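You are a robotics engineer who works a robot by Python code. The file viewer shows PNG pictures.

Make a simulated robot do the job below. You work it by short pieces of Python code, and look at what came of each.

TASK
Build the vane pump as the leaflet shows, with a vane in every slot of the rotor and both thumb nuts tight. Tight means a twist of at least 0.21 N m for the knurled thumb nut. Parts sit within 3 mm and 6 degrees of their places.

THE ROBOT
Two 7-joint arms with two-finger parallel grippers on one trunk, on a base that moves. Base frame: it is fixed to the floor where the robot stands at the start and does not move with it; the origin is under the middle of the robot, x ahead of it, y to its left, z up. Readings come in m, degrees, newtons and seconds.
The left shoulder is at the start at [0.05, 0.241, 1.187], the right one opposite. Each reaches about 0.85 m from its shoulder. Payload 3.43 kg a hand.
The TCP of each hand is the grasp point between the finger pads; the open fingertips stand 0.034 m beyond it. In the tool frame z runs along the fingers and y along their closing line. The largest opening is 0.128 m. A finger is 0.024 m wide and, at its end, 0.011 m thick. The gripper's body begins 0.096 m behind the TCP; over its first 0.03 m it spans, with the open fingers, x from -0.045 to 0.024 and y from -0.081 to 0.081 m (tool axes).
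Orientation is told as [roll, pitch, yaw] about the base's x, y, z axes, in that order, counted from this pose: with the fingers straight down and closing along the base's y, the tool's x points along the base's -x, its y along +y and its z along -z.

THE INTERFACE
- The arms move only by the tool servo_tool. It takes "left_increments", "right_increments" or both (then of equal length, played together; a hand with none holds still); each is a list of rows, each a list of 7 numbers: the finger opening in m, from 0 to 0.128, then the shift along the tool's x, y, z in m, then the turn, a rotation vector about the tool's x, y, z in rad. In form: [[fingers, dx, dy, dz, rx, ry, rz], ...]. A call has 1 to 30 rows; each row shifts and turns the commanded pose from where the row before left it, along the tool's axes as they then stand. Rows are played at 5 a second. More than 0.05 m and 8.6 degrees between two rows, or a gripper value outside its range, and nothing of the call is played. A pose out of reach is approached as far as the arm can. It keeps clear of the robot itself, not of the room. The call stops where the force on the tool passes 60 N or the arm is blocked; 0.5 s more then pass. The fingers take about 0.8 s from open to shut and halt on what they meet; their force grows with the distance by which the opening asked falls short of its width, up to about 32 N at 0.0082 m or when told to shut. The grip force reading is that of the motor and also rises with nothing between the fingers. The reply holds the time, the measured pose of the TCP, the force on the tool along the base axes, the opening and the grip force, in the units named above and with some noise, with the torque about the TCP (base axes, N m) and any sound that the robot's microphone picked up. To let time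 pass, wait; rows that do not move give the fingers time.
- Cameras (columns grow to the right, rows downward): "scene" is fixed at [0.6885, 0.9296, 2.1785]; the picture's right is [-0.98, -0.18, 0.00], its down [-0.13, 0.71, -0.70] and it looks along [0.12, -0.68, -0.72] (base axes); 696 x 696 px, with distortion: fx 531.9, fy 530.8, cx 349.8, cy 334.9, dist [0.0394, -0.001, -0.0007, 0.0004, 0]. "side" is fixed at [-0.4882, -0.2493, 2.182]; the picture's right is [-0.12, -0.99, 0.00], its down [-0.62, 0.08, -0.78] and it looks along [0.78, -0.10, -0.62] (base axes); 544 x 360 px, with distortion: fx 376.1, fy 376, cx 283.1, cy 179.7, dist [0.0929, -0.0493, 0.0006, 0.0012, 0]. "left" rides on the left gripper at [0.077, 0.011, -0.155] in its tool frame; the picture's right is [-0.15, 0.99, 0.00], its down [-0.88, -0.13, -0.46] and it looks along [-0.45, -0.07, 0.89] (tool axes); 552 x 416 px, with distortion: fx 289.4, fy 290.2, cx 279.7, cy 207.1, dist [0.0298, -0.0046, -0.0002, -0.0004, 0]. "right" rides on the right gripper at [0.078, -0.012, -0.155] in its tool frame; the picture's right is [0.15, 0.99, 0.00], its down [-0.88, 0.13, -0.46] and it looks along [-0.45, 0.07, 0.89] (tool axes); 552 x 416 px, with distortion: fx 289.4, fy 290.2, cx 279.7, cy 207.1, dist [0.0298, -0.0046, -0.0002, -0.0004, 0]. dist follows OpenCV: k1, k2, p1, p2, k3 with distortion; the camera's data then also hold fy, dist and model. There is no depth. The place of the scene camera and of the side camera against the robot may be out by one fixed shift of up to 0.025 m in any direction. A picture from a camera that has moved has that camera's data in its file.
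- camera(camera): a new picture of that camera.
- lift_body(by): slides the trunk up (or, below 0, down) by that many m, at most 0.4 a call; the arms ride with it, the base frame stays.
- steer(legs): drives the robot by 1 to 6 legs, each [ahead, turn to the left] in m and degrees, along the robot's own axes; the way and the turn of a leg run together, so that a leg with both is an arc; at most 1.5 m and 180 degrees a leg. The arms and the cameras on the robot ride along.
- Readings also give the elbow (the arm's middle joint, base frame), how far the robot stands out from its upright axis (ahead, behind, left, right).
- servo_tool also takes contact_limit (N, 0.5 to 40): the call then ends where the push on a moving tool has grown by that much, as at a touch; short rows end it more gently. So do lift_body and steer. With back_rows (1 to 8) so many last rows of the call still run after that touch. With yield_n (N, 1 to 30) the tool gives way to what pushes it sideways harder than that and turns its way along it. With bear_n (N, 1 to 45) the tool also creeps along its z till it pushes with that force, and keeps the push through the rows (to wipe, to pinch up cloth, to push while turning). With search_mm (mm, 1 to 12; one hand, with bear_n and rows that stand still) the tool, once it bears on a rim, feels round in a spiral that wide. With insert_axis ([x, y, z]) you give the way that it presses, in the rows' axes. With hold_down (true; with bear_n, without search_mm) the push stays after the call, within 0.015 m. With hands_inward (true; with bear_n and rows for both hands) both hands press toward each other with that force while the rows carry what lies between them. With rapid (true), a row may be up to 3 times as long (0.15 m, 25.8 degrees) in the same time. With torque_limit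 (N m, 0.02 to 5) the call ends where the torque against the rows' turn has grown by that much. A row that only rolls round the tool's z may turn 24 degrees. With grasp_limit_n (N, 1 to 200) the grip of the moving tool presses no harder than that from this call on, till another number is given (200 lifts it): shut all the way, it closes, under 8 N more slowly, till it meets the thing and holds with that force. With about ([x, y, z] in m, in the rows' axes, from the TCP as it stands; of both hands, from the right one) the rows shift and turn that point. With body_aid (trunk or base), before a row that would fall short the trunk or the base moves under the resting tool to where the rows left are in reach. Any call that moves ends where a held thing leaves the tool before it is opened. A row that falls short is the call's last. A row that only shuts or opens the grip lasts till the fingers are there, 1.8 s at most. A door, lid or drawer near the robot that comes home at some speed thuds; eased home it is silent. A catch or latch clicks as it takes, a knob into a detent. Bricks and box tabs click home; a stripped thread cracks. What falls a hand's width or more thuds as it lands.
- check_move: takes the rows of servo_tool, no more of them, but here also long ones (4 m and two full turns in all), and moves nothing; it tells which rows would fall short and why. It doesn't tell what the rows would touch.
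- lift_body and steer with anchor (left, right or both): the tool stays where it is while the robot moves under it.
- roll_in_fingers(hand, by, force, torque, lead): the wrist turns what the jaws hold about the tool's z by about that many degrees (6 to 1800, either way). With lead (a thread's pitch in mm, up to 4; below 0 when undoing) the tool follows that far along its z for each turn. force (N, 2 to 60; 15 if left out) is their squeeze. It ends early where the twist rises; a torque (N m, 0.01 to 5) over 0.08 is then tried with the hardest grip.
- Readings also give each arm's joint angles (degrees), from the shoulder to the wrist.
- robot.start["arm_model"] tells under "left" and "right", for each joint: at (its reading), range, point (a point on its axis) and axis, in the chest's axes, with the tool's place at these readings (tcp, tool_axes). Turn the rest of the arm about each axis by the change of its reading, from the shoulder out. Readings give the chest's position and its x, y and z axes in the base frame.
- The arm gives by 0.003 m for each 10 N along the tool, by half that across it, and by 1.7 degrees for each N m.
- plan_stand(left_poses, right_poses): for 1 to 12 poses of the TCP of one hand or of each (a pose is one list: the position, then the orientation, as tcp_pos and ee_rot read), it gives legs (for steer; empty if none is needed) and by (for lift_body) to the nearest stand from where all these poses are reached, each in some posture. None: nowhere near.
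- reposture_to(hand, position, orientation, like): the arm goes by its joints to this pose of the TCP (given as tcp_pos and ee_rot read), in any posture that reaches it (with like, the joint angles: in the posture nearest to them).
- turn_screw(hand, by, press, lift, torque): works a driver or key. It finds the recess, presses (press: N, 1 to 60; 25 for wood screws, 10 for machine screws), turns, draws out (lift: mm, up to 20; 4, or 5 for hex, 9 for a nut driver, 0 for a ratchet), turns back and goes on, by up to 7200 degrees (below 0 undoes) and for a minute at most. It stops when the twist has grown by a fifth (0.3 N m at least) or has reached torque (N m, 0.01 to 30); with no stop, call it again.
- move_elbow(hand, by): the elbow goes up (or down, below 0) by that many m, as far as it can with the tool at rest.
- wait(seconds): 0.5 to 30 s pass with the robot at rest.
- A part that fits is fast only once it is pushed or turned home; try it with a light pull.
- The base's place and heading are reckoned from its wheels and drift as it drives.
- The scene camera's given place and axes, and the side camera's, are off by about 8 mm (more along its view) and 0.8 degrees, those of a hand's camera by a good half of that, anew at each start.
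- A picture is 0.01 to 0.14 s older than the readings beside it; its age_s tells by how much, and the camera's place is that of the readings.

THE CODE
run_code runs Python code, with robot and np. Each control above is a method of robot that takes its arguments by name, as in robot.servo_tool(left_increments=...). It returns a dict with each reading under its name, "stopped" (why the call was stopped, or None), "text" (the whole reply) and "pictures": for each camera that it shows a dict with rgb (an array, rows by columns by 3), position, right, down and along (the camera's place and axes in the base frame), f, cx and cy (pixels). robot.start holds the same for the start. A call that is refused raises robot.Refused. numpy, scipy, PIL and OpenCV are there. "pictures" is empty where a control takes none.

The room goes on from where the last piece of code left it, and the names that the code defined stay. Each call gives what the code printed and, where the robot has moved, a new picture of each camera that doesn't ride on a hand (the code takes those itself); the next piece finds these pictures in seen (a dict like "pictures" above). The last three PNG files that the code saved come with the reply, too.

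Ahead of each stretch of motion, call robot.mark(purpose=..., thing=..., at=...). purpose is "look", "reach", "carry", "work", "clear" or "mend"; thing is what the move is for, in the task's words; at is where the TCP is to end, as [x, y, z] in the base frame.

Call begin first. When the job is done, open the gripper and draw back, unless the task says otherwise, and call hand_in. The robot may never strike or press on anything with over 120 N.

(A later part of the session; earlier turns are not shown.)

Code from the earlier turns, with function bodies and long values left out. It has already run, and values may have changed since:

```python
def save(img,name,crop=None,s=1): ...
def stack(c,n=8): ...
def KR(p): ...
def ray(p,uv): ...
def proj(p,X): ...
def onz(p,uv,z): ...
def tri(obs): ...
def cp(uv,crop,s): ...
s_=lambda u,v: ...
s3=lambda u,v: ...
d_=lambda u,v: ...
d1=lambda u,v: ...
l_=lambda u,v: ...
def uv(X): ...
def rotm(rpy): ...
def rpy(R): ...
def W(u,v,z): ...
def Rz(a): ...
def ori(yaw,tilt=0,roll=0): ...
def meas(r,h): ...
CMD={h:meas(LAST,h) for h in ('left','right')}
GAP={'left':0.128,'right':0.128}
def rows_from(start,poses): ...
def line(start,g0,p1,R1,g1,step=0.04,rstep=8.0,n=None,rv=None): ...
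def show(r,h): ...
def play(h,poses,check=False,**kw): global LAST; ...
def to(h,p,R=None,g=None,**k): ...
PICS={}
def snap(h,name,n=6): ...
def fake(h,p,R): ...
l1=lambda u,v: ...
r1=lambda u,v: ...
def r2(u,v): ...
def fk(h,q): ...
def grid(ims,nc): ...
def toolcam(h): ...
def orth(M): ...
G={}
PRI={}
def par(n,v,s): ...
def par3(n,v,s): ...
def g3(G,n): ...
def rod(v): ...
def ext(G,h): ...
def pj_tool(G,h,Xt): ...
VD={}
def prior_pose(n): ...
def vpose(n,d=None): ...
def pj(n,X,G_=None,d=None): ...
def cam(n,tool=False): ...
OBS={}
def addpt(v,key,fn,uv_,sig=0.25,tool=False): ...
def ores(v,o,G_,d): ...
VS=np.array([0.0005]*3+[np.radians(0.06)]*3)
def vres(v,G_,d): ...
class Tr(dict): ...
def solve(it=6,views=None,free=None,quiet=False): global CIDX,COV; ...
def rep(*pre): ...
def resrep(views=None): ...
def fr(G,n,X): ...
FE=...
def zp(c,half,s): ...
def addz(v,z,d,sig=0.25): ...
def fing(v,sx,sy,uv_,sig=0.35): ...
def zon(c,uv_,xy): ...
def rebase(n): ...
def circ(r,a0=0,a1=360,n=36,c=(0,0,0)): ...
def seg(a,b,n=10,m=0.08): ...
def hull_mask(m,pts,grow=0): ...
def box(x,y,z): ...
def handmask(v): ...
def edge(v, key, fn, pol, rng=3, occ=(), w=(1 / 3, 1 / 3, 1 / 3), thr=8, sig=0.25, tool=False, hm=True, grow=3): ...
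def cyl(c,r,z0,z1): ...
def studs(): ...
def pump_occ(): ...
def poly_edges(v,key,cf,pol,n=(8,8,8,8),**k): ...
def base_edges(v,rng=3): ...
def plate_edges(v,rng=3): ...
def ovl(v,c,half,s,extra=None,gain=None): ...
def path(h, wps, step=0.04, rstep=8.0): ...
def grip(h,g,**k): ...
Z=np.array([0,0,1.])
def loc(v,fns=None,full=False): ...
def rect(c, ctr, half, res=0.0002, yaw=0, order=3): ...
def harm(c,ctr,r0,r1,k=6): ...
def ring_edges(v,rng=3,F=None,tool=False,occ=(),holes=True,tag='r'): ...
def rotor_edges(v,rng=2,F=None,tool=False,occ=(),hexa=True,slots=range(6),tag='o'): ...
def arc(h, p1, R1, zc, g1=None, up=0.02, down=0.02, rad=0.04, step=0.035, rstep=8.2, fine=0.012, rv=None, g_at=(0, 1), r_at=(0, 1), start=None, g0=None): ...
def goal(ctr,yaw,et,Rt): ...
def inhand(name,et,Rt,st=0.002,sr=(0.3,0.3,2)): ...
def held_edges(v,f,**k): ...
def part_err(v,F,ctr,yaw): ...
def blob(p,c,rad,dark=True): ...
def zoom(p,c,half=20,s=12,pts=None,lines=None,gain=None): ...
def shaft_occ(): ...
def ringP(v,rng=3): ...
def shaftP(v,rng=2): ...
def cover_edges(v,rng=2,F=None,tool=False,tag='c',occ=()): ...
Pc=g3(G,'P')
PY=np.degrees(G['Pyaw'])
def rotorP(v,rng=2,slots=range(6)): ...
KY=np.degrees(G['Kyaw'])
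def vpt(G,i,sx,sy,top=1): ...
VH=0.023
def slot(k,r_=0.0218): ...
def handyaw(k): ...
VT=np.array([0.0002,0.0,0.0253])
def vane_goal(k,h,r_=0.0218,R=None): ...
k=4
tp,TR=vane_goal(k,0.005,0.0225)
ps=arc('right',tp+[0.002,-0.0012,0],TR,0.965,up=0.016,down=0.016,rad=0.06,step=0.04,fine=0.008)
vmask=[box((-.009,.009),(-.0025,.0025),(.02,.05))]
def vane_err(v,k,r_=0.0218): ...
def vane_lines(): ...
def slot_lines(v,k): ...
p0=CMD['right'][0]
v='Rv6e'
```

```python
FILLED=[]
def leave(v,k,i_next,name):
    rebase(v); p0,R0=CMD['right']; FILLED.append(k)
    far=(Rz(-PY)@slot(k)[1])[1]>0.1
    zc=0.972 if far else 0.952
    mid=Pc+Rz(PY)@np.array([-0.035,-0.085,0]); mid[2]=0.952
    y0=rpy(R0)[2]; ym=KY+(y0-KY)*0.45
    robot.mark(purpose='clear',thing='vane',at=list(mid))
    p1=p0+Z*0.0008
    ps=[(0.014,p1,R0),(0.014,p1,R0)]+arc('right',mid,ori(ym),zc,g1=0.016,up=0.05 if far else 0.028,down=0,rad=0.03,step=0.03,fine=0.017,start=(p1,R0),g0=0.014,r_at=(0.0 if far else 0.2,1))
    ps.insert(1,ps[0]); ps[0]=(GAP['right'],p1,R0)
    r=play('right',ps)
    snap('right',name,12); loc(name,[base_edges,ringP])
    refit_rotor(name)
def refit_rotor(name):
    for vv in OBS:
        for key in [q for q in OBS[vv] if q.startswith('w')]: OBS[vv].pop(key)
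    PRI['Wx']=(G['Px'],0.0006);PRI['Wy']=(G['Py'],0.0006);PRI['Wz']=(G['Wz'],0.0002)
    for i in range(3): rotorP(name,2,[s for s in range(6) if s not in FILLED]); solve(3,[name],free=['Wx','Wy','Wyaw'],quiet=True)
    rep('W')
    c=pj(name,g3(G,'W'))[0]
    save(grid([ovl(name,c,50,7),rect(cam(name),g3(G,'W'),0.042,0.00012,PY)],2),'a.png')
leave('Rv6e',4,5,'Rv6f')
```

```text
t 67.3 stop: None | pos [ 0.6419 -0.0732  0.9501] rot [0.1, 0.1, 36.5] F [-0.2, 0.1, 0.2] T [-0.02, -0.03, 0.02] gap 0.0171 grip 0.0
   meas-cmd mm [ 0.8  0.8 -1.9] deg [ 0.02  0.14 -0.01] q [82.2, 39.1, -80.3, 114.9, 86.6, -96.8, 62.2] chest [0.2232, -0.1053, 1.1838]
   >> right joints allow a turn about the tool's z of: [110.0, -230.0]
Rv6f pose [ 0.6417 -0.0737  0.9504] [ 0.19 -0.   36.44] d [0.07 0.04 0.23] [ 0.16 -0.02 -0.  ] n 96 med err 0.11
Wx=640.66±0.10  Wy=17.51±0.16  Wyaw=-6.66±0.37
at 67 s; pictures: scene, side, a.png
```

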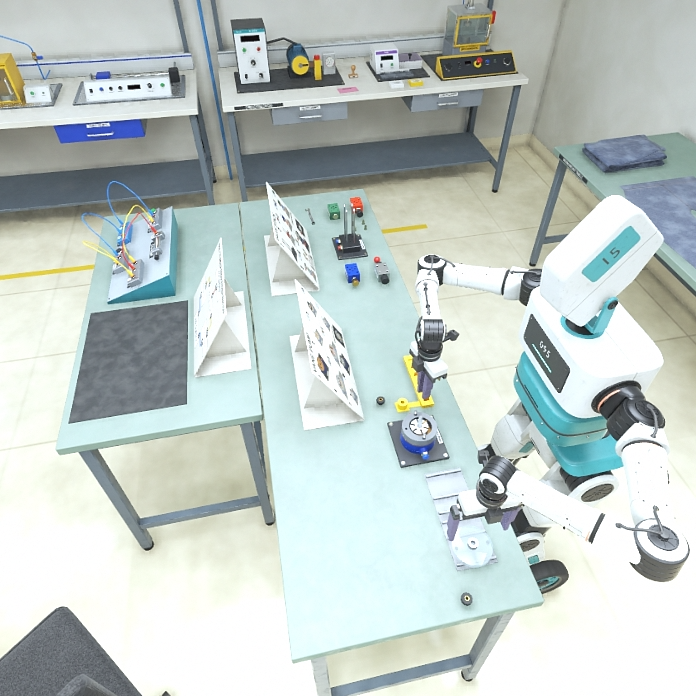

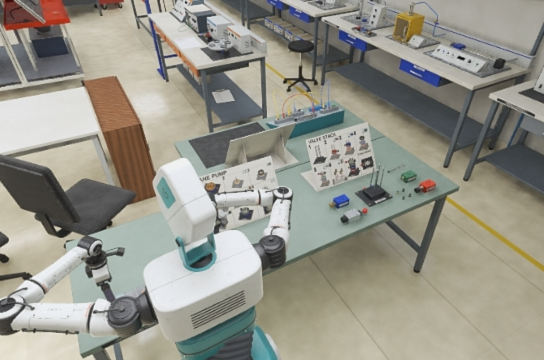

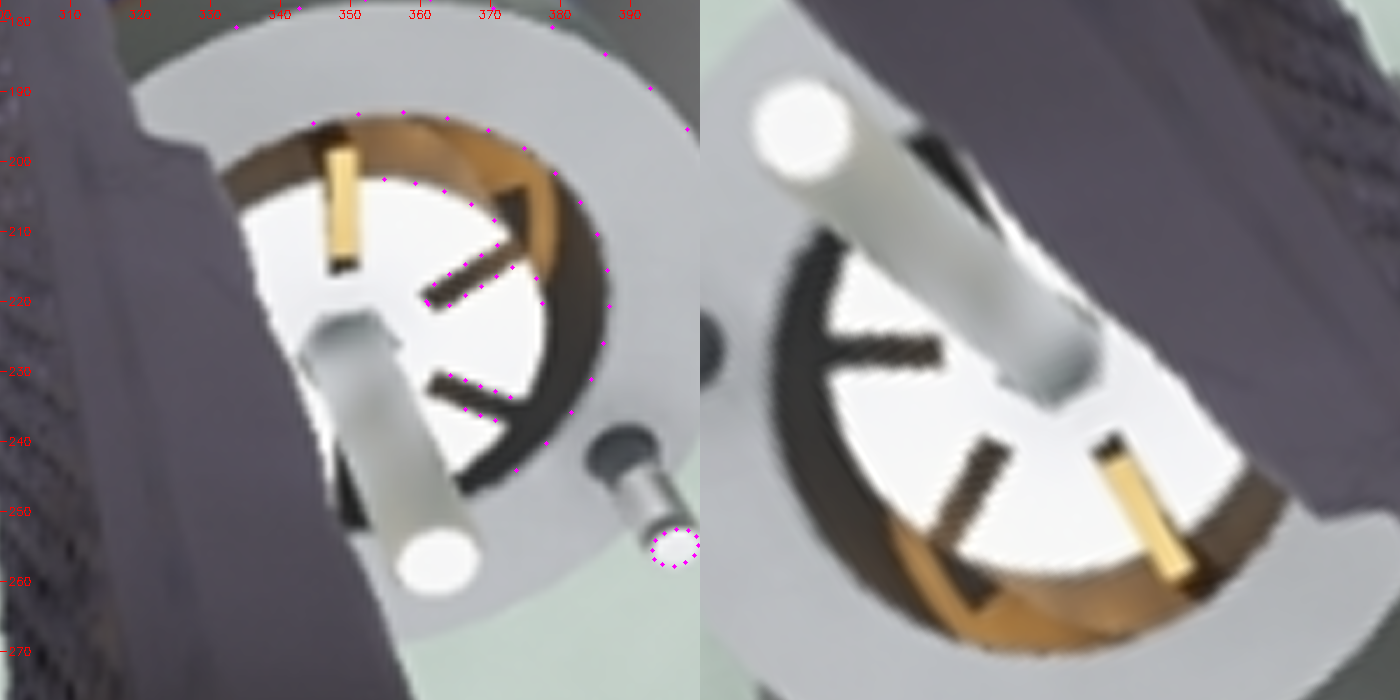

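```python
def vane_edges(v,rng,left):
    for i in left:
        # far end and the side away from the camera border on the yellow rack; the near side borders on the orange face
        edge(v,'vS%d'%i,lambda G,i=i:seg(vpt(G,i,-1,-1)[0],vpt(G,i,1,-1)[0],5,.2),-1,2,w=(0,0,1),thr=15,sig=.3)
def top_in_tool(v,i):
    p,R=vpose(v); return R.T@(FE['v%d'%i](G)[0]-p)
def pick(vprev,i,comp=(-0.001,0.0005,0.0)):
    rebase(vprev); X=FE['v%d'%i](G)[0]; tp=X+Z*0.0255
    robot.mark(purpose='reach',thing='vane',at=list(tp))
    p0=CMD['right'][0]; t=np.linspace(0,1,40)[:,None]; b=tp+comp+Z*0.02; c=np.r_[b[:2],p0[2]-0.01]
    pts=(1-t)**2*p0+2*t*(1-t)*c+t*t*b; s=np.r_[0,np.cumsum(np.linalg.norm(np.diff(pts,axis=0),axis=1))]; n=int(np.ceil(s[-1]/0.036))
    ps=[(g,np.array([np.interp((j+1)/n*s[-1],s,pts[:,m]) for m in range(3)]),R) for j,(g,_,R) in enumerate(to('right',b,ori(KY),0.016,n=n))]
    ps+=line((b,ori(KY)),0.016,tp+comp+Z*0.001,ori(KY),0.016,step=0.007)
    r=play('right',ps)
    v='Rv%db'%i; snap('right',v,10); loc(v,[base_edges,lambda v,rng:vane_edges(v,rng,range(1,i))]+([ringP] if i<=3 else [])); e=top_in_tool(v,i); print('vane top in tool',e*1000)
    return v,e
def close_on(v,i):
    rebase(v); e=top_in_tool(v,i); p0,R0=CMD['right']; d=e-[0,0,0.0253]; d[0]=0 if abs(d[0])<0.001 else d[0]; d[1]=0 if abs(d[1])<0.0005 else d[1]
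    p1=p0+R0@d
    r=play('right',[(0.013,p1,R0),(0.0,p1,R0)])
    v2='Rv%dc'%i; snap('right',v2,10); loc(v2,[base_edges,lambda v,rng:vane_edges(v,rng,range(1,i))]+([ringP] if i<=3 else [])); e=top_in_tool(v2,i); print('vane top in tool',e*1000)
    save(grid([zoom(PICS[n],(286,182),(20,24),14,pts=np.vstack([pj(n,vpt(G,i,a,b)) for a in (-1,1) for b in (-1,1)])) for n in (v,v2)],2),'a.png')
    return v2,e
v,e=pick('Rv6f',5)
if abs(e[1])<0.003 and abs(e[0])<0.003 and abs(e[2]-0.0255)<0.003: v,e=close_on(v,5)
```

```text
t 69.6 stop: None | pos [ 0.6837 -0.2671  0.8565] rot [-0.4, 0.3, 23.0] F [-0.3, 0.4, -0.2] T [0.01, -0.03, -0.02] gap 0.0171 grip 0.0
   meas-cmd mm [ 0.4 -1.3  2.1] deg [-0.49  0.12  0.11] q [68.1, 74.3, -84.0, 120.9, 77.0, -80.6, 48.0] chest [0.2227, -0.1056, 1.185]
   >> right joints allow a turn about the tool's z of: [120.0, -220.0]
Rv5b pose [ 0.6845 -0.2661  0.8576] [-0.39  0.25 22.99] d [0.2  0.63 1.38] [ 0.01 -0.    0.04] n 48 med err 0.14
vane top in tool [ 0.1422  0.0346 29.758 ]
at 70 s; pictures: scene, side
```

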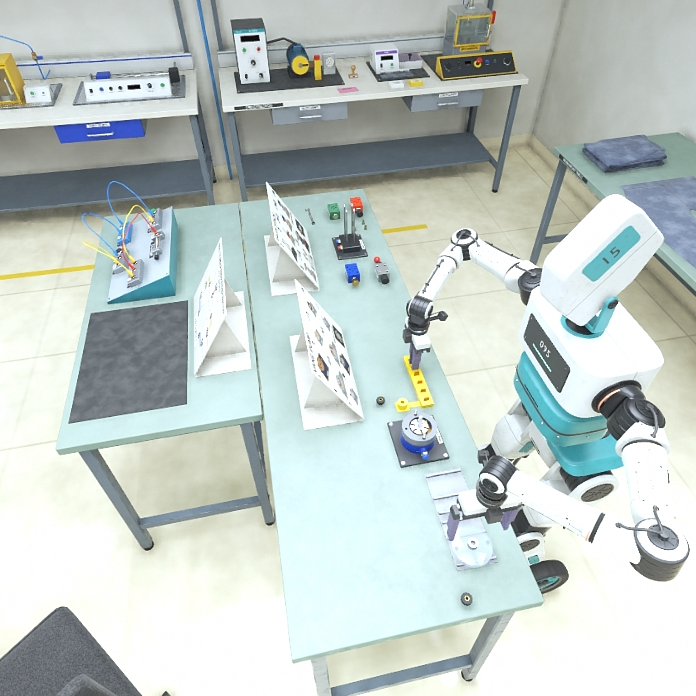

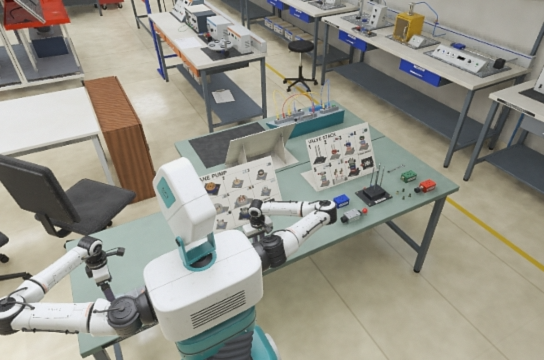

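```python
v,e=close_on('Rv5b',5)
def prof(n):
    I=PICS[n]['rgb'].astype(float); return np.round(I[160:182,285:288,0].mean(1)-I[160:182,285:288,2].mean(1))
print(prof('Rv6c'));print(prof('Rv5c'))
```

```text
t 70.3 stop: None | pos [ 0.6831 -0.2657  0.8525] rot [-0.2, 0.3, 23.0] F [0.6, -0.1, 0.3] T [-0.01, -0.02, 0.01] gap 0.0027 grip 31.8
   meas-cmd mm [-1.4  0.4 -0.7] deg [0.16 0.12 0.01] q [67.6, 74.2, -84.2, 120.9, 76.5, -80.1, 48.2] chest [0.2227, -0.1056, 1.1849]
   >> right joints allow a turn about the tool's z of: [120.0, -220.0]
Rv5c pose [ 0.6835 -0.2663  0.8522] [-0.3   0.3  23.05] d [ 0.52 -0.45  0.31] [-0.01 -0.01  0.02] n 53 med err 0.12
vane top in tool [-0.833  -0.2597 24.3118]
[171. 167. 163. 158. 154. 146. 130. 106.  87.  80.  80.  82.  86.  91.  91.  80.  56.  35.  22.  16.  13.  10.]
[159. 156. 153. 150. 147. 145. 141. 137. 127. 105.  81.  69.  66.  69.  72.  76.  78.  78.  79.  79.  76.  70.]
at 70 s; pictures: scene, side, a.png
```

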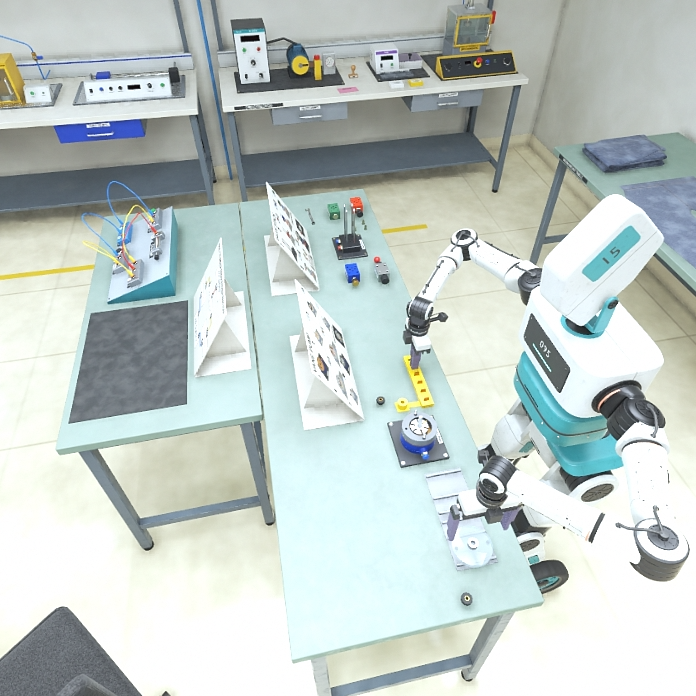

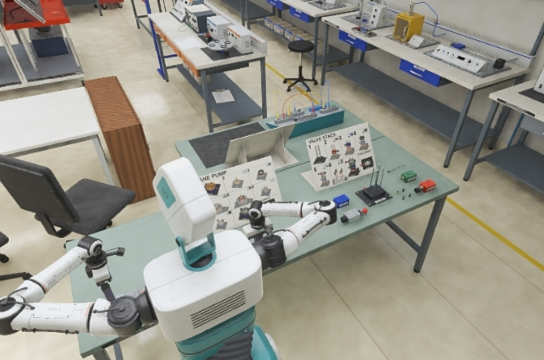

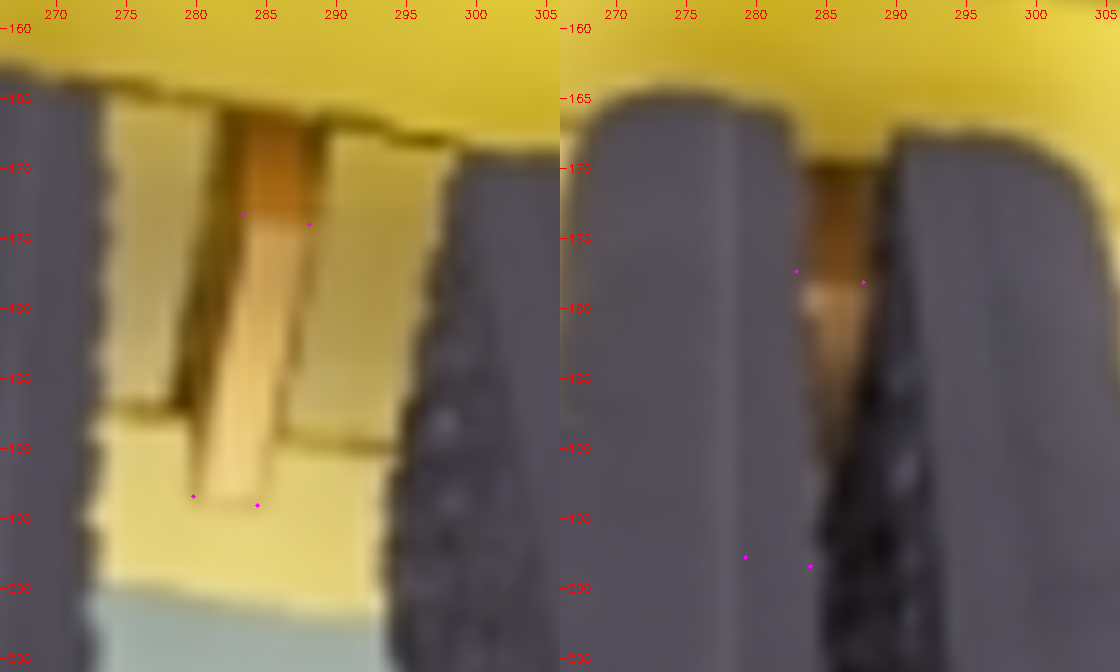

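```python
def set_vt(v,e,row=None):
    global VT,VB
    p,R=vpose(v); VT=np.array([e[0],0.00015,e[2]])
    if row is not None:
        f=lambda x:pj_tool(G,'right',[x+G['Kvw'],VT[1],VT[2]])[0,1]
        VT[0]+=(row-f(VT[0]))/(f(VT[0]+0.001)-f(VT[0]))*0.001
    dn=R.T@-Z; VB=VT+np.array([dn[0],0,1])*VH; print('VT',VT*1000,'VB',VB*1000)
def vane_goal(k,h,r_=0.0218,R=None):
    X,d,a=slot(k,r_); R=ori(handyaw(k)) if R is None else R
    return X+Z*h-R@VB,R
def vane_err(v,k,r_=0.0217):
    p,R=vpose(v); X,d,a=slot(k,r_); b=p+R@VB-X; t=np.cross(Z,d)
    print('vane bottom: radial %.2f tangential %.2f height %.2f mm; yaw err %.2f; lean'%(b@d*1000,b@t*1000,b[2]*1000,rpy(R)[2]-handyaw(k)),np.round(rpy(R)[:2],2),'xy',b[:2]*1000); return b
def vane_lines():
    w,t=G['Kvw'],G['Kvt']
    return [pj_tool(G,'right',np.array([VT+[w,-t,0],VB+[w,-t,0],VB+[w,t,0],VT+[w,t,0],VT+[w,-t,0]]))]
def screws(v,rng=2):
    oc=pump_occ()
    for n in ('scNL','scNR','scFL','scFR'):
        edge(v,'e'+n,lambda G,n=n:circ(G['Pwr'],n=12,c=FE[n](G)[0]),-1,min(rng,2),occ=oc+[cyl(FE[n](G)[0],0.0035,G['Pz']+G['Pzb']+0.004,G['Pz']+G['Pzb']+0.005)],thr=20,sig=.35,grow=0)
def rotorE(v,rng): rotorP(v,rng,[s for s in range(6) if s not in FILLED])
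def look_slot(v,k):
    snap('right',v,12); PICS[v]['held']=vmask; PICS[v]['vs']=np.r_[0.0008,0.0008,0.0005,VS[3:]]
    loc(v,[base_edges,screws,ringP,rotorE]); b=vane_err(v,k)
    save(grid([ovl(v,(286,172),(70,70),5),zoom(PICS[v],(286,168),(22,22),16,lines=vane_lines()+slot_lines(v,k))],2),'a.png'); return b
def carry_vane(v,i,k,comp=(0.002,-0.0012,0)):
    tp,TR=vane_goal(k,0.005,0.0222); rebase(v)
    dd=Rz(-PY)@slot(k)[1]; far=dd[1]>0.1
    robot.mark(purpose='carry',thing='vane',at=[tp[0],tp[1],0.912])
    ps=arc('right',tp+comp,TR,0.987 if far else 0.968,up=0.016,down=0.04 if far else 0.022,rad=0.03 if far else 0.04,step=0.04,fine=0.011)
    print([tuple(np.round(np.r_[Rz(-PY)[:2]@(q[1]-Pc),q[1][2]-VB[2]],3).tolist()) for q in ps])
    return ps
for vv in ('Rs1','Rs2','Rs4','Rs5','Lr5','Lo0','Lo4','Lo7','Rv6d','Rv6f'): screws(vv,2)
solve(2,quiet=True)
for vv in ('Rs1','Rs2','Rs4','Rs5','Lr5','Lo0','Lo4','Lo7','Rv6d','Rv6f'): screws(vv,2)
solve(2); rep('Pwr','Ps')
set_vt('Rv5c',top_in_tool('Rv5c',5),178.1)
k=1; ps=carry_vane('Rv5c',5,k)
def clearance(ps,gap=0.003):
    # least distance of vane and fingers to shaft and studs along the path
    best=9
    ch=[(0,*CMD['right'])]+ps
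    S_=np.vstack([np.c_[np.tile(fr(G,'P',[0,y,0])[0,:2],(30,1)),np.linspace(0.877,z1,30),np.full(30,r_)] for y,z1,r_ in ((0,0.9232,0.0053),(0.043,0.8985,0.004),(-0.043,0.8985,0.004))])
    for a,b in zip(ch[:-1],ch[1:]):
        for g,p,R in line(a[1:],0,b[1],b[2],0,n=6):
            X=(S_[:,:3]-p)@R
            for lo,hi in (((-.009,-.002,.02),(.009,.002,.049)),((-.012,-.012-gap/2,-.003),(.012,.012+gap/2,.034)),((-.012,-.02-gap/2,-.1),(.012,.02+gap/2,-.003))):
                d=np.maximum(np.maximum(np.array(lo)-X,X-np.array(hi)),0); dd=np.hypot(np.maximum(np.hypot(d[:,0],d[:,1])-S_[:,3],0),d[:,2]); best=min(best,dd.min())
    return best
c=clearance(ps); print('clearance',c)
if c>0.003:
    r=play('right',ps); b=look_slot('Rv5d',k)
```

```text
cost 1894.1 n 4840
Psx=64.97±0.07  Psy=70.00±0.07  Psx0=0.03±0.08  Pwr=6.24±0.02  Pstr=3.00±0.02
VT [-0.9662  0.15   24.1514] VB [-1.0878  0.15   47.1514]
[(-0.071, -0.279, 0.813), (-0.071, -0.279, 0.821), (-0.07, -0.278, 0.858), (-0.069, -0.274, 0.895), (-0.066, -0.264, 0.931), (-0.056, -0.231, 0.94), (-0.045, -0.196, 0.94), (-0.033, -0.16, 0.94), (-0.022, -0.125, 0.94), (-0.011, -0.089, 0.94), (0.0, -0.054, 0.94), (0.011, -0.018, 0.94), (0.02, 0.008, 0.922), (0.02, 0.008, 0.912), (0.02, 0.008, 0.902), (0.02, 0.008, 0.892), (0.02, 0.008, 0.882)]
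clearance 0.0038493816910046682
t 74.1 stop: None | pos [0.6561 0.0322 0.9277] rot [0.0, -0.1, 53.2] F [0.2, 0.7, 0.2] T [0.06, 0.0, 0.02] gap 0.0027 grip 31.5
   meas-cmd mm [ 0.7 -1.  -1.1] deg [ 0.08 -0.06 -0.01] q [81.8, 19.8, -83.4, 93.6, 82.5, -94.2, 43.4] chest [0.2227, -0.1056, 1.185]
   >> right joints allow a turn about the tool's z of: [130.0, -210.0]
Rv5d pose [0.6555 0.0326 0.9279] [ 0.01 -0.02 53.22] d [-0.67  1.33  0.84] [-0.02  0.06  0.02] n 194 med err 0.1
vane bottom: radial 0.33 tangential -2.82 height 4.09 mm; yaw err 0.01; lean [ 0.01 -0.02] xy [ 2.4589 -1.4282]
at 74 s; pictures: scene, side, a.png
```

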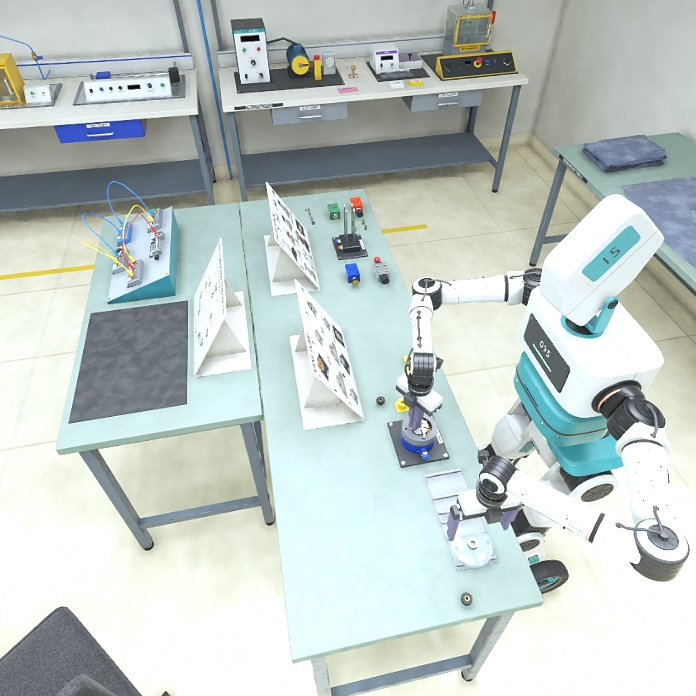

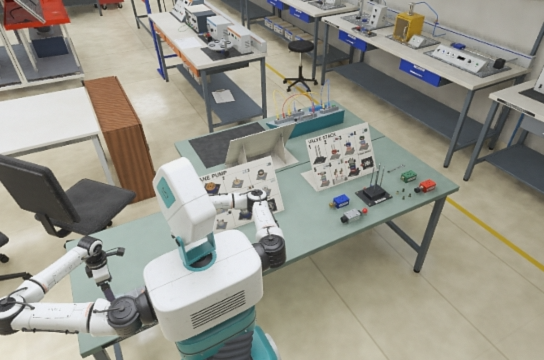

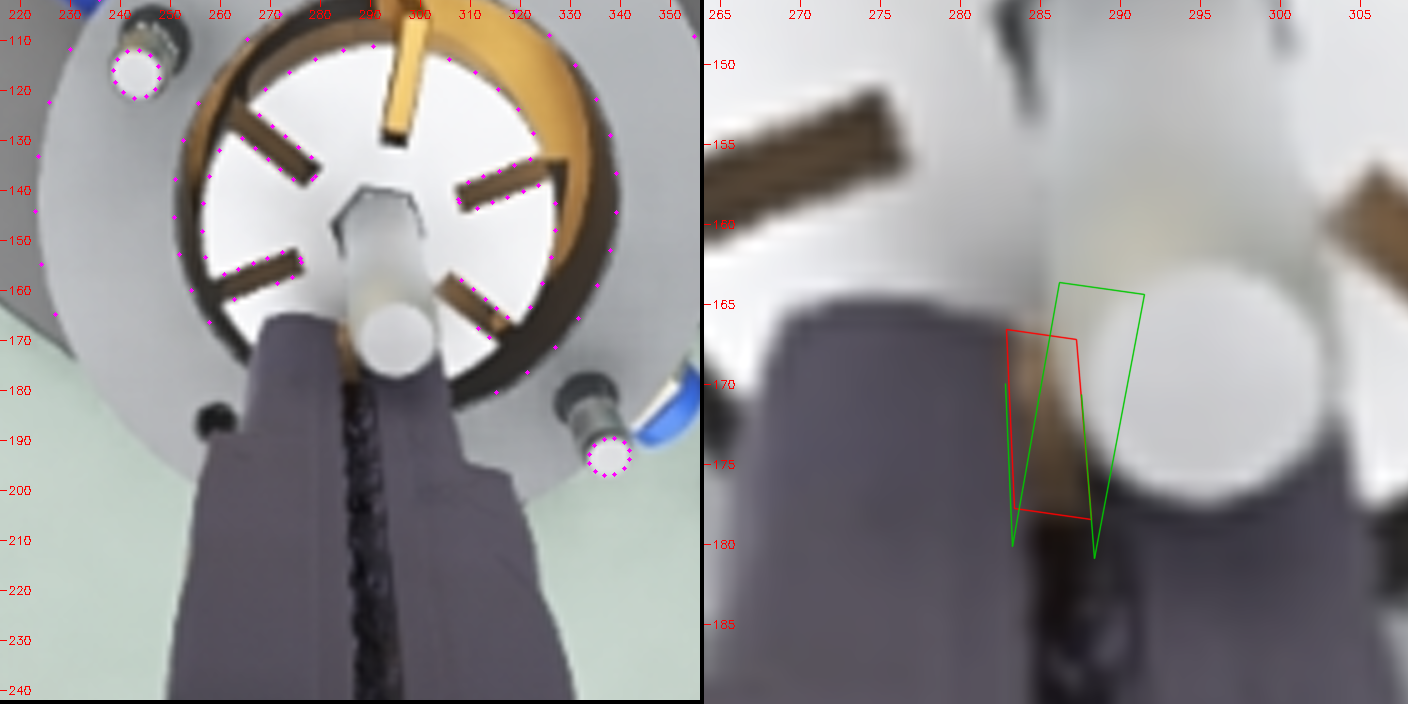

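```python
def refine_rotor(vs):
    solve(3,vs,free=['Wx','Wy','Wyaw'],quiet=True); rep('W')
def nudge(v,k,h=0.0022):
    b=vane_err(v,k); rebase(v); p0=CMD['right'][0]; t=p0-b+Z*min(h,b[2])
    return play('right',to('right',t,n=3))
def insert(v,k,name,fix=True):
    b=vane_err(v,k); rebase(v); p0=CMD['right'][0]; t=p0-b if fix else p0-Z*b[2]
    zend=G['Wz']+0.034+0.0017
    ps=path('right',[(t+Z*min(0.001,b[2]-0.0005),None,None,0.001),(t-Z*0.003,None,None,0.0014),(np.r_[t[:2],zend],None,None,0.0026)])
    r=play('right',ps,contact_limit=3); return r,look_slot(name,k)
refine_rotor(['Rv5d','Rv6f'])
nudge('Rv5d',k); b=look_slot('Rv5e',k); refine_rotor(['Rv5d','Rv5e','Rv6f']); b=vane_err('Rv5e',k)
```

```text
Wx=640.80±0.04  Wy=17.49±0.05  Wyaw=-6.62±0.09
vane bottom: radial 0.31 tangential -2.76 height 4.11 mm; yaw err -0.14; lean [ 0.05 -0.01] xy [ 2.4014 -1.4023]
t 75.0 stop: None | pos [0.6534 0.034  0.9263] rot [0.0, 0.0, 53.2] F [0.0, 0.3, -0.3] T [0.01, 0.01, 0.02] gap 0.0027 grip 32.3
   meas-cmd mm [0.2 0.1 0.3] deg [-0.04 -0.04 -0.04] q [81.7, 19.4, -83.4, 93.4, 82.4, -94.2, 43.6] chest [0.2227, -0.1055, 1.185]
   >> right joints allow a turn about the tool's z of: [130.0, -210.0]
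Rv5e pose [0.6544 0.0334 0.9273] [ 0.04 -0.05 53.21] d [0.55 0.46 0.76] [ 0.07 -0.02 -0.01] n 193 med err 0.09
vane bottom: radial 0.36 tangential -1.24 height 3.56 mm; yaw err -0.17; lean [ 0.04 -0.05] xy [ 1.2096 -0.4561]
Wx=640.81±0.03  Wy=17.49±0.03  Wyaw=-6.61±0.07
vane bottom: radial 0.35 tangential -1.25 height 3.56 mm; yaw err -0.19; lean [ 0.04 -0.04] xy [ 1.2109 -0.4599]
at 75 s; pictures: scene, side, a.png
```

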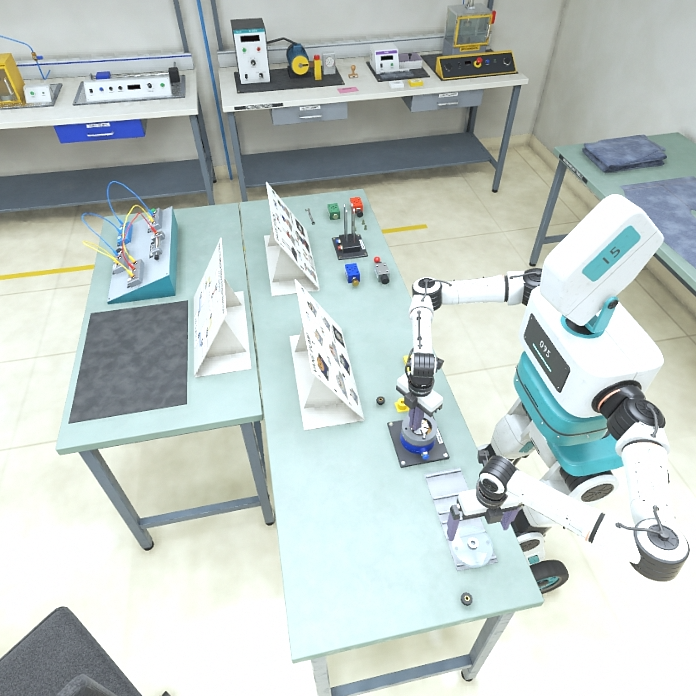

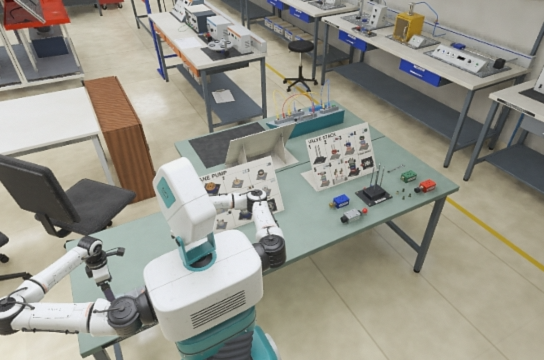

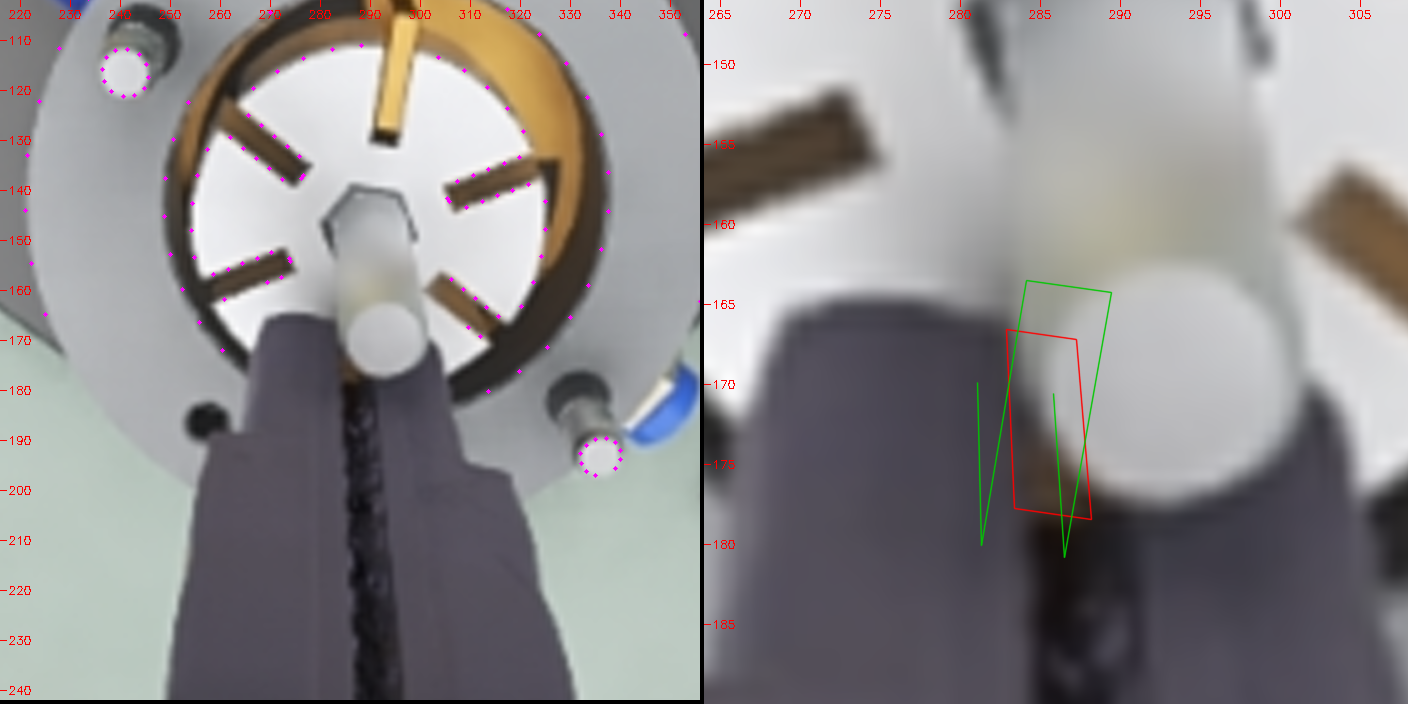

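```python
r,b=insert('Rv5e',k,'Rv5f')
```

```text
vane bottom: radial 0.35 tangential -1.25 height 3.56 mm; yaw err -0.19; lean [ 0.04 -0.04] xy [ 1.2109 -0.4599]
t 77.3 stop: None | pos [0.6515 0.0349 0.9107] rot [0.0, -0.1, 53.2] F [0.1, 0.1, -0.6] T [0.01, 0.0, -0.05] gap 0.0027 grip 32.0
   meas-cmd mm [-1.7  1.  -1.6] deg [ 0.02 -0.06 -0.01] q [80.2, 19.3, -84.3, 93.4, 80.9, -92.9, 43.7] chest [0.2227, -0.1056, 1.185]
   >> right joints allow a turn about the tool's z of: [130.0, -210.0]
Rv5f pose [0.6523 0.0349 0.9128] [ 0.12 -0.07 53.18] d [-0.05  0.5   0.89] [0.06 0.1  0.01] n 189 med err 0.18
vane bottom: radial 0.28 tangential 1.34 height -11.00 mm; yaw err -0.21; lean [ 0.12 -0.07] xy [-0.9117  1.0237]
at 77 s; pictures: scene, side, a.png
```

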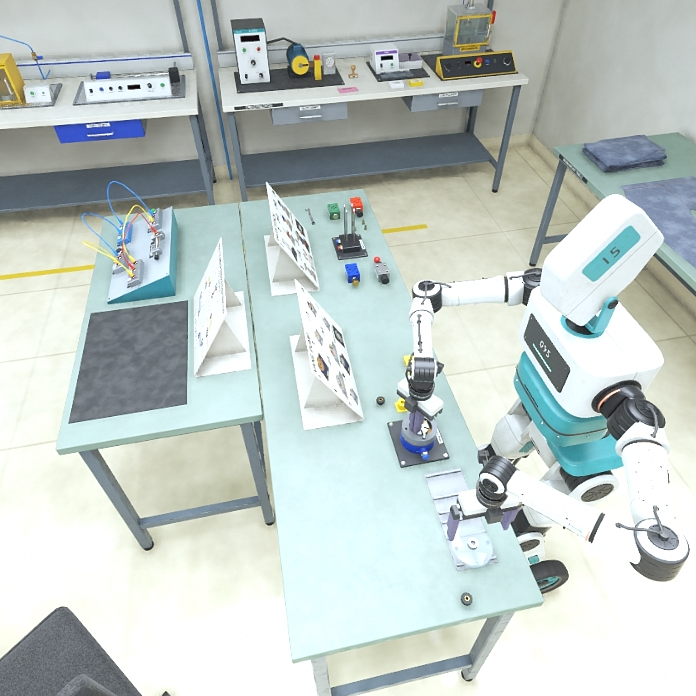

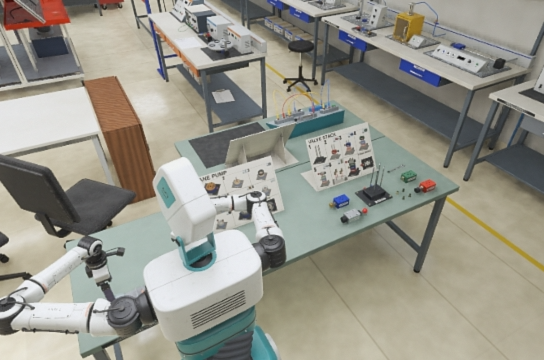

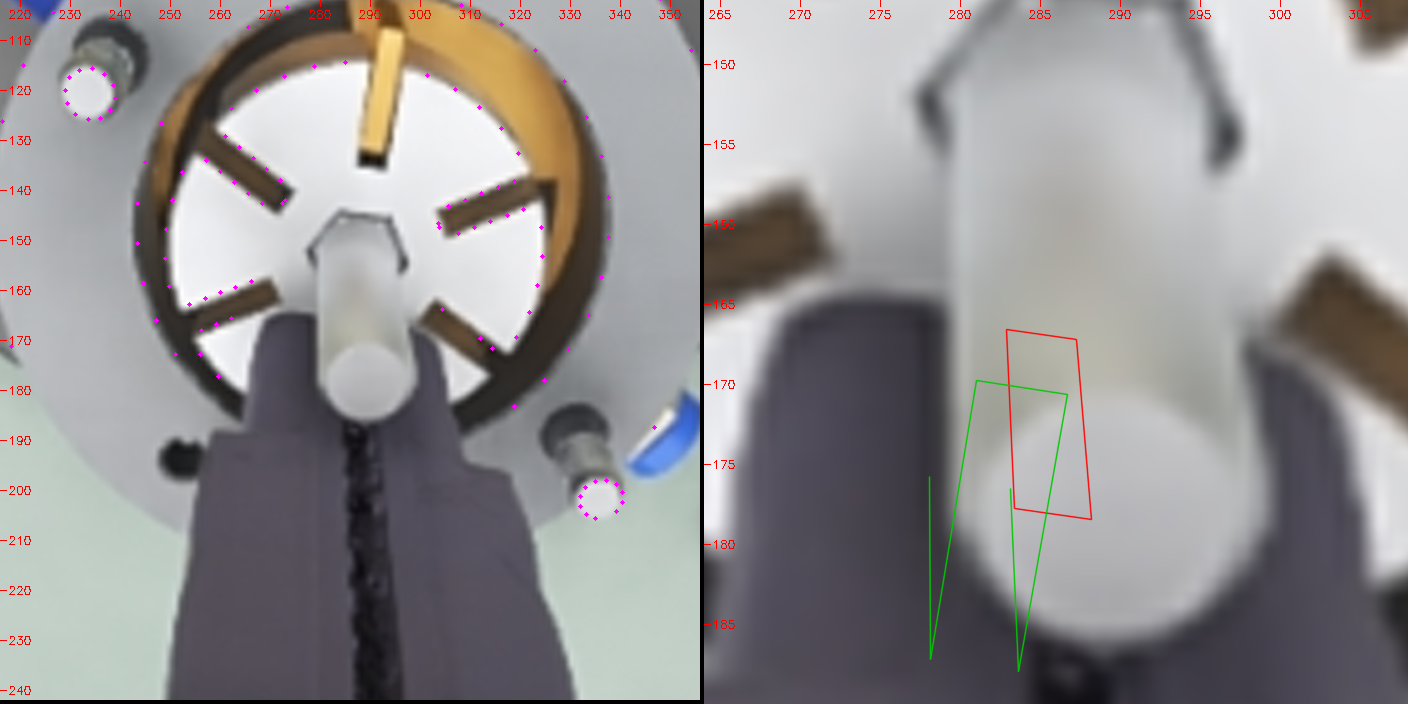

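```python
def leave(v,k,name,mid=None,ym=None):
    rebase(v); p0,R0=CMD['right']; FILLED.append(k)
    far=(Rz(-PY)@slot(k)[1])[1]>0.1
    zc=0.972 if far else 0.952
    if mid is None: mid=Pc+Rz(PY)@np.array([-0.035,-0.115,0]); mid[2]=0.945
    robot.mark(purpose='clear',thing='vane',at=list(mid))
    up=(0.962 if far else 0.94)-p0[2]
    if k in (2,5): zc=0.972; up=0.962-p0[2]
    ps=[(0.014,p0,R0),(0.014,p0,R0)]+arc('right',mid,ori(KY+(rpy(R0)[2]-KY)*0.2 if ym is None else ym),zc,g1=0.016,up=up,down=0,rad=0.04,step=0.03,fine=0.017,g0=0.014,r_at=(0.0 if zc>0.96 else 0.2,1))
    ps.append(ps[-1])
    c=clearance(ps,0.014); print('clearance',c)
    if c<0.0025: raise Exception('too close')
    r=play('right',ps)
    snap('right',name,12); loc(name,[base_edges,screws,ringP])
    refit_rotor(name)
leave('Rv5f',1,'Rv5g')
```

```text
clearance 0.0
Traceback (most recent call last):
  File "code49", line 17, in <module>
    leave('Rv5f',1,'Rv5g')
    ~~~~~^^^^^^^^^^^^^^^^^
  File "code49", line 13, in leave
    if c<0.0025: raise Exception('too close')
                 ^^^^^^^^^^^^^^^^^^^^^^^^^^^^
Exception: too close
at 77 s; pictures: none, as the robot has not moved
```

```python
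FILLED.remove(1)
def clearance(ps,gap=0.003,h='right'):
    best=9; ch=[(0,*CMD[h])]+ps
    S_=np.vstack([np.c_[np.tile(fr(G,'P',[0,y,0])[0,:2],(30,1)),np.linspace(0.877,z1,30),np.full(30,r_)] for y,z1,r_ in ((0,0.9232,0.0053),(0.043,0.8985,0.004),(-0.043,0.8985,0.004))])
    bx=[((-.012,-.012-gap/2,-.003),(.012,.012+gap/2,.034)),((-.012,-.02-gap/2,-.1),(.012,.02+gap/2,-.003))]+([((-.009,-.002,.02),(.009,.002,.049))] if gap<0.005 else [])
    for a,b in zip(ch[:-1],ch[1:]):
        for g,p,R in line(a[1:],0,b[1],b[2],0,n=6):
            X=(S_[:,:3]-p)@R
            for lo,hi in bx:
                d=np.maximum(np.maximum(np.array(lo)-X,X-np.array(hi)),0); dd=np.hypot(np.maximum(np.hypot(d[:,0],d[:,1])-S_[:,3],0),d[:,2]); best=min(best,dd.min())
    return best
leave('Rv5f',1,'Rv5g')
```

```text
clearance 0.0033401389999767805
t 80.6 stop: None | pos [ 0.6526 -0.1021  0.9433] rot [-0.2, -0.2, 28.9] F [-0.4, 0.0, -0.7] T [-0.02, -0.03, 0.01] gap 0.014 grip 0.0
   meas-cmd mm [-0.2 -0.5 -1.7] deg [-0.08 -0.27 -0.05] q [80.5, 44.7, -80.3, 117.2, 85.1, -95.8, 66.4] chest [0.2229, -0.1069, 1.1867]
   >> right joints allow a turn about the tool's z of: [100.0, -230.0]
Rv5g pose [ 0.6527 -0.1032  0.9435] [-0.16 -0.32 28.87] d [-0.49 -0.6   0.34] [ 0.12 -0.06 -0.  ] n 162 med err 0.15
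Wx=640.28±0.06  Wy=18.01±0.07  Wyaw=-5.45±0.13
at 81 s; pictures: scene, side, a.png
```

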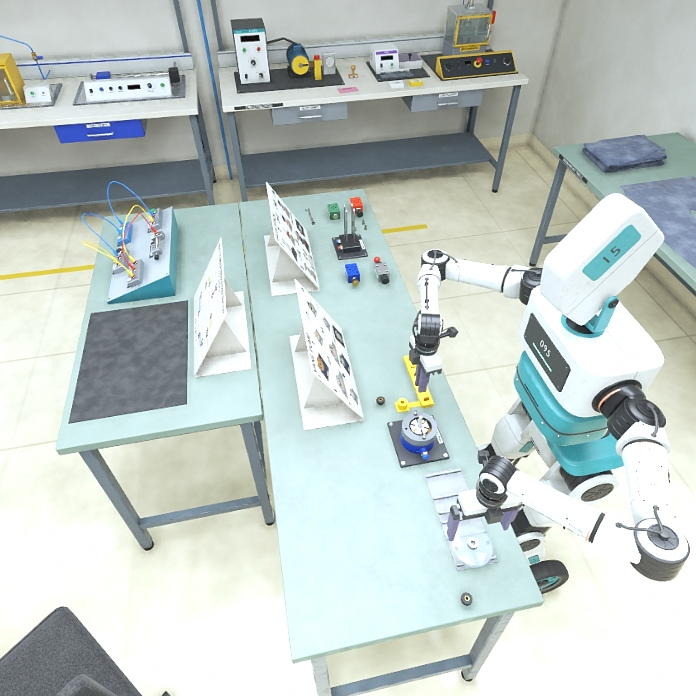

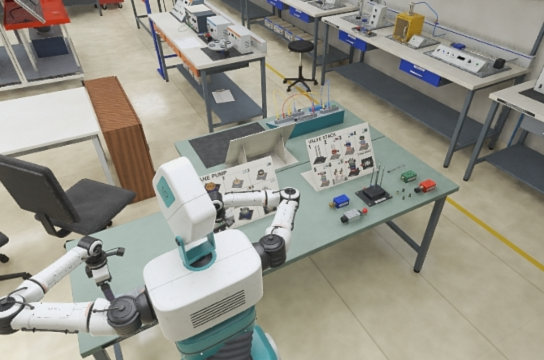

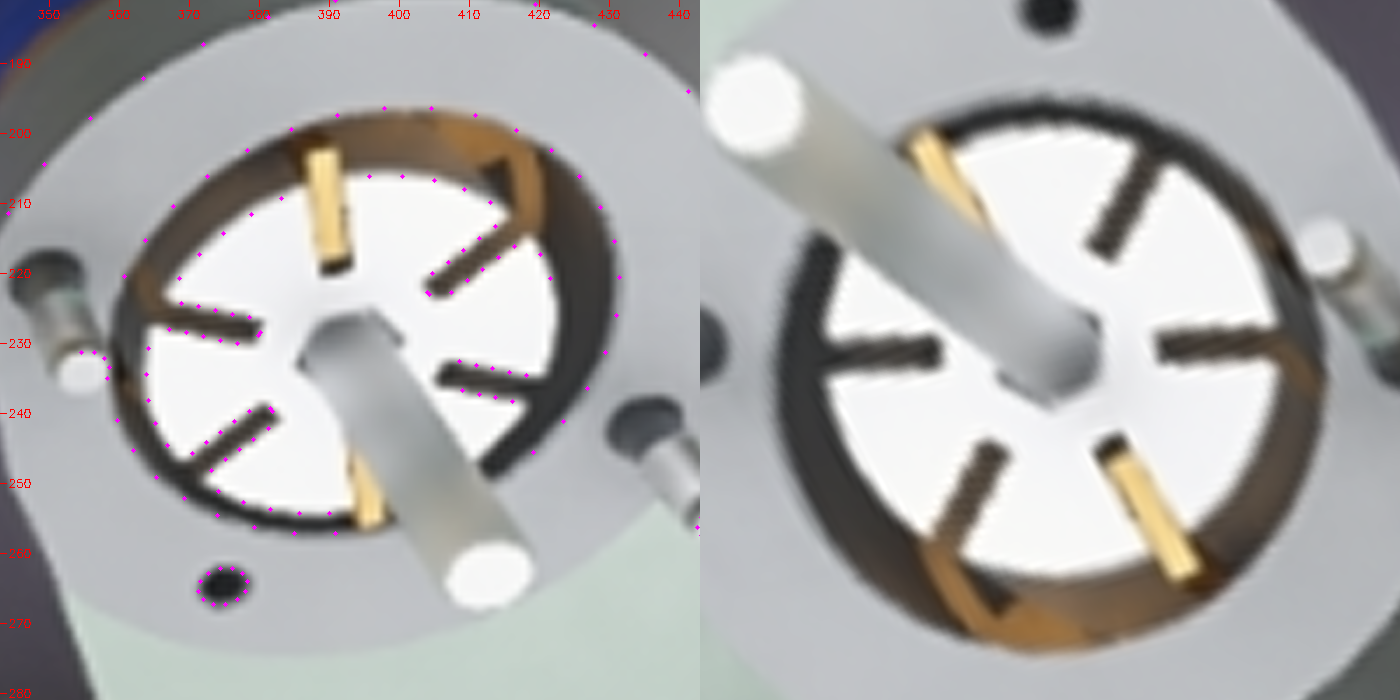

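```python
def vloc(v,i):
    PICS[v]['vs']=np.r_[0.0008,0.0008,0.0005,VS[3:]]
    loc(v,[base_edges,screws,lambda v,rng:vane_edges(v,rng,range(1,i))]+([ringP] if i<=3 else [])); e=top_in_tool(v,i); print('vane top in tool',e*1000); return e
def pick(vprev,i,comp=(-0.0005,0.0003,-0.001)):
    rebase(vprev); X=FE['v%d'%i](G)[0]; tp=X+Z*0.0255
    robot.mark(purpose='reach',thing='vane',at=list(tp))
    p0=CMD['right'][0]; t=np.linspace(0,1,40)[:,None]; b=tp+comp+Z*0.02; c=np.r_[b[:2],p0[2]-0.01]
    pts=(1-t)**2*p0+2*t*(1-t)*c+t*t*b; s=np.r_[0,np.cumsum(np.linalg.norm(np.diff(pts,axis=0),axis=1))]; n=int(np.ceil(s[-1]/0.034))
    n=max(n,len(to('right',b,ori(KY))))
    ps=[(g,np.array([np.interp((j+1)/n*s[-1],s,pts[:,m]) for m in range(3)]),R) for j,(g,_,R) in enumerate(to('right',b,ori(KY),0.0175,n=n))]
    ps+=line((b,ori(KY)),0.0175,tp+comp+Z*0.001,ori(KY),0.0175,step=0.007); ps.append(ps[-1])
    r=play('right',ps)
    v='Rv%db'%i; snap('right',v,10); return v,vloc(v,i)
def close_on(v,i):
    rebase(v); e=top_in_tool(v,i); p0,R0=CMD['right']; d=e-[0,0,0.0253]; d[0]=0 if abs(d[0])<0.001 else d[0]; d[1]=0 if abs(d[1])<0.0005 else d[1]; d[2]=0 if -0.0018<d[2]<0.0005 else d[2]
    p1=p0+R0@d
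    r=play('right',([(0.013,p1,R0)] if d.any() else [])+[(0.0,p1,R0)])
    v2='Rv%dc'%i; snap('right',v2,10); e=vloc(v2,i)
    save(grid([zoom(PICS[n],(286,182),(20,24),12,pts=np.vstack([pj(n,vpt(G,i,a,b)) for a in (-1,1) for b in (-1,1)])) for n in (v,v2)],2),'b.png')
    return v2,e,r
def fetch(vprev,i,k,comp):
    v,e=pick(vprev,i)
    assert abs(e[1])<0.0035 and abs(e[0])<0.0035 and -0.003<e[2]-0.0255<0.005
    v,e,r=close_on(v,i)
    assert 0.002<r['right_finger_gap']<0.0036 and abs(e[0])<0.0018 and 0.023<e[2]<0.0275
    set_vt(v,e); ps=carry_vane(v,i,k,comp); ps+=[ps[-1]]*2
    c=clearance(ps); print('clearance',c); assert c>0.0028
    r=play('right',ps); v='Rv%dd'%i; b=look_slot(v,k); refine_rotor([vprev,v]); vane_err(v,k)
k=0; fetch('Rv5g',4,k,(0.001,-0.0005,0))
```

```text
t 82.6 stop: None | pos [ 0.6691 -0.2304  0.8547] rot [-0.1, 0.1, 23.0] F [-0.6, 0.1, 0.6] T [0.02, 0.0, -0.02] gap 0.0168 grip 0.0
   meas-cmd mm [-0.6  2.2  1.3] deg [-0.13  0.05  0.11] q [66.8, 68.7, -83.3, 122.6, 74.8, -82.1, 55.1] chest [0.2229, -0.107, 1.1867]
   >> right joints allow a turn about the tool's z of: [120.0, -220.0]
Rv4b pose [ 0.6693 -0.2314  0.8548] [-0.14  0.1  22.93] d [ 0.22 -0.96  0.27] [ 0.03 -0.01 -0.02] n 55 med err 0.07
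vane top in tool [-0.2135 -1.6596 26.9229]
t 83.2 stop: None | pos [ 0.67   -0.2326  0.8522] rot [-0.1, 0.1, 23.0] F [0.0, -0.5, 0.5] T [0.01, 0.02, 0.01] gap 0.0027 grip 32.0
   meas-cmd mm [ 0.   0.3 -1. ] deg [0.03 0.02 0.07] q [66.5, 68.9, -83.4, 122.5, 74.6, -81.8, 54.8] chest [0.2229, -0.107, 1.1867]
   >> right joints allow a turn about the tool's z of: [120.0, -220.0]
Rv4c pose [ 0.6696 -0.233   0.8518] [-0.11  0.04 22.94] d [-0.39 -0.77 -0.35] [ 0.01 -0.02 -0.04] n 61 med err 0.1
vane top in tool [-0.6078 -0.0955 23.8938]
VT [-0.6078  0.15   23.8938] VB [-0.622   0.15   46.8938]
[(-0.071, -0.243, 0.813), (-0.071, -0.243, 0.821), (-0.07, -0.241, 0.858), (-0.067, -0.234, 0.894), (-0.058, -0.211, 0.92), (-0.045, -0.177, 0.921), (-0.031, -0.142, 0.921), (-0.018, -0.107, 0.921), (-0.004, -0.073, 0.921), (0.009, -0.038, 0.921), (0.02, -0.011, 0.904), (0.02, -0.011, 0.893), (0.02, -0.011, 0.882)]
clearance 0.005253191531244666
t 86.4 stop: None | pos [0.6632 0.0138 0.9298] rot [0.1, 0.4, -5.2] F [-0.7, -0.5, -0.7] T [-0.02, 0.0, 0.02] gap 0.003 grip 31.7
   meas-cmd mm [ 0.5 -1.5  1.3] deg [0.14 0.39 0.25] q [81.3, 23.1, -82.2, 95.6, 82.8, -94.9, 100.5] chest [0.2225, -0.1051, 1.1851]
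   >> right joints allow a turn about the tool's z of: [70.0, -270.0]
Rv4d pose [0.6632 0.0139 0.93  ] [ 0.12  0.48 -5.31] d [ 0.06 -0.17 -0.15] [ 0.03  0.09 -0.07] n 228 med err 0.1
vane bottom: radial 1.75 tangential -1.67 height 6.51 mm; yaw err 0.14; lean [0.12 0.48] xy [ 1.5833 -1.8252]
Wx=640.30±0.04  Wy=17.96±0.04  Wyaw=-5.41±0.08
vane bottom: radial 1.73 tangential -1.66 height 6.51 mm; yaw err 0.10; lean [0.13 0.49] xy [ 1.5664 -1.8151]
at 86 s; pictures: scene, side, b.png, a.png
```

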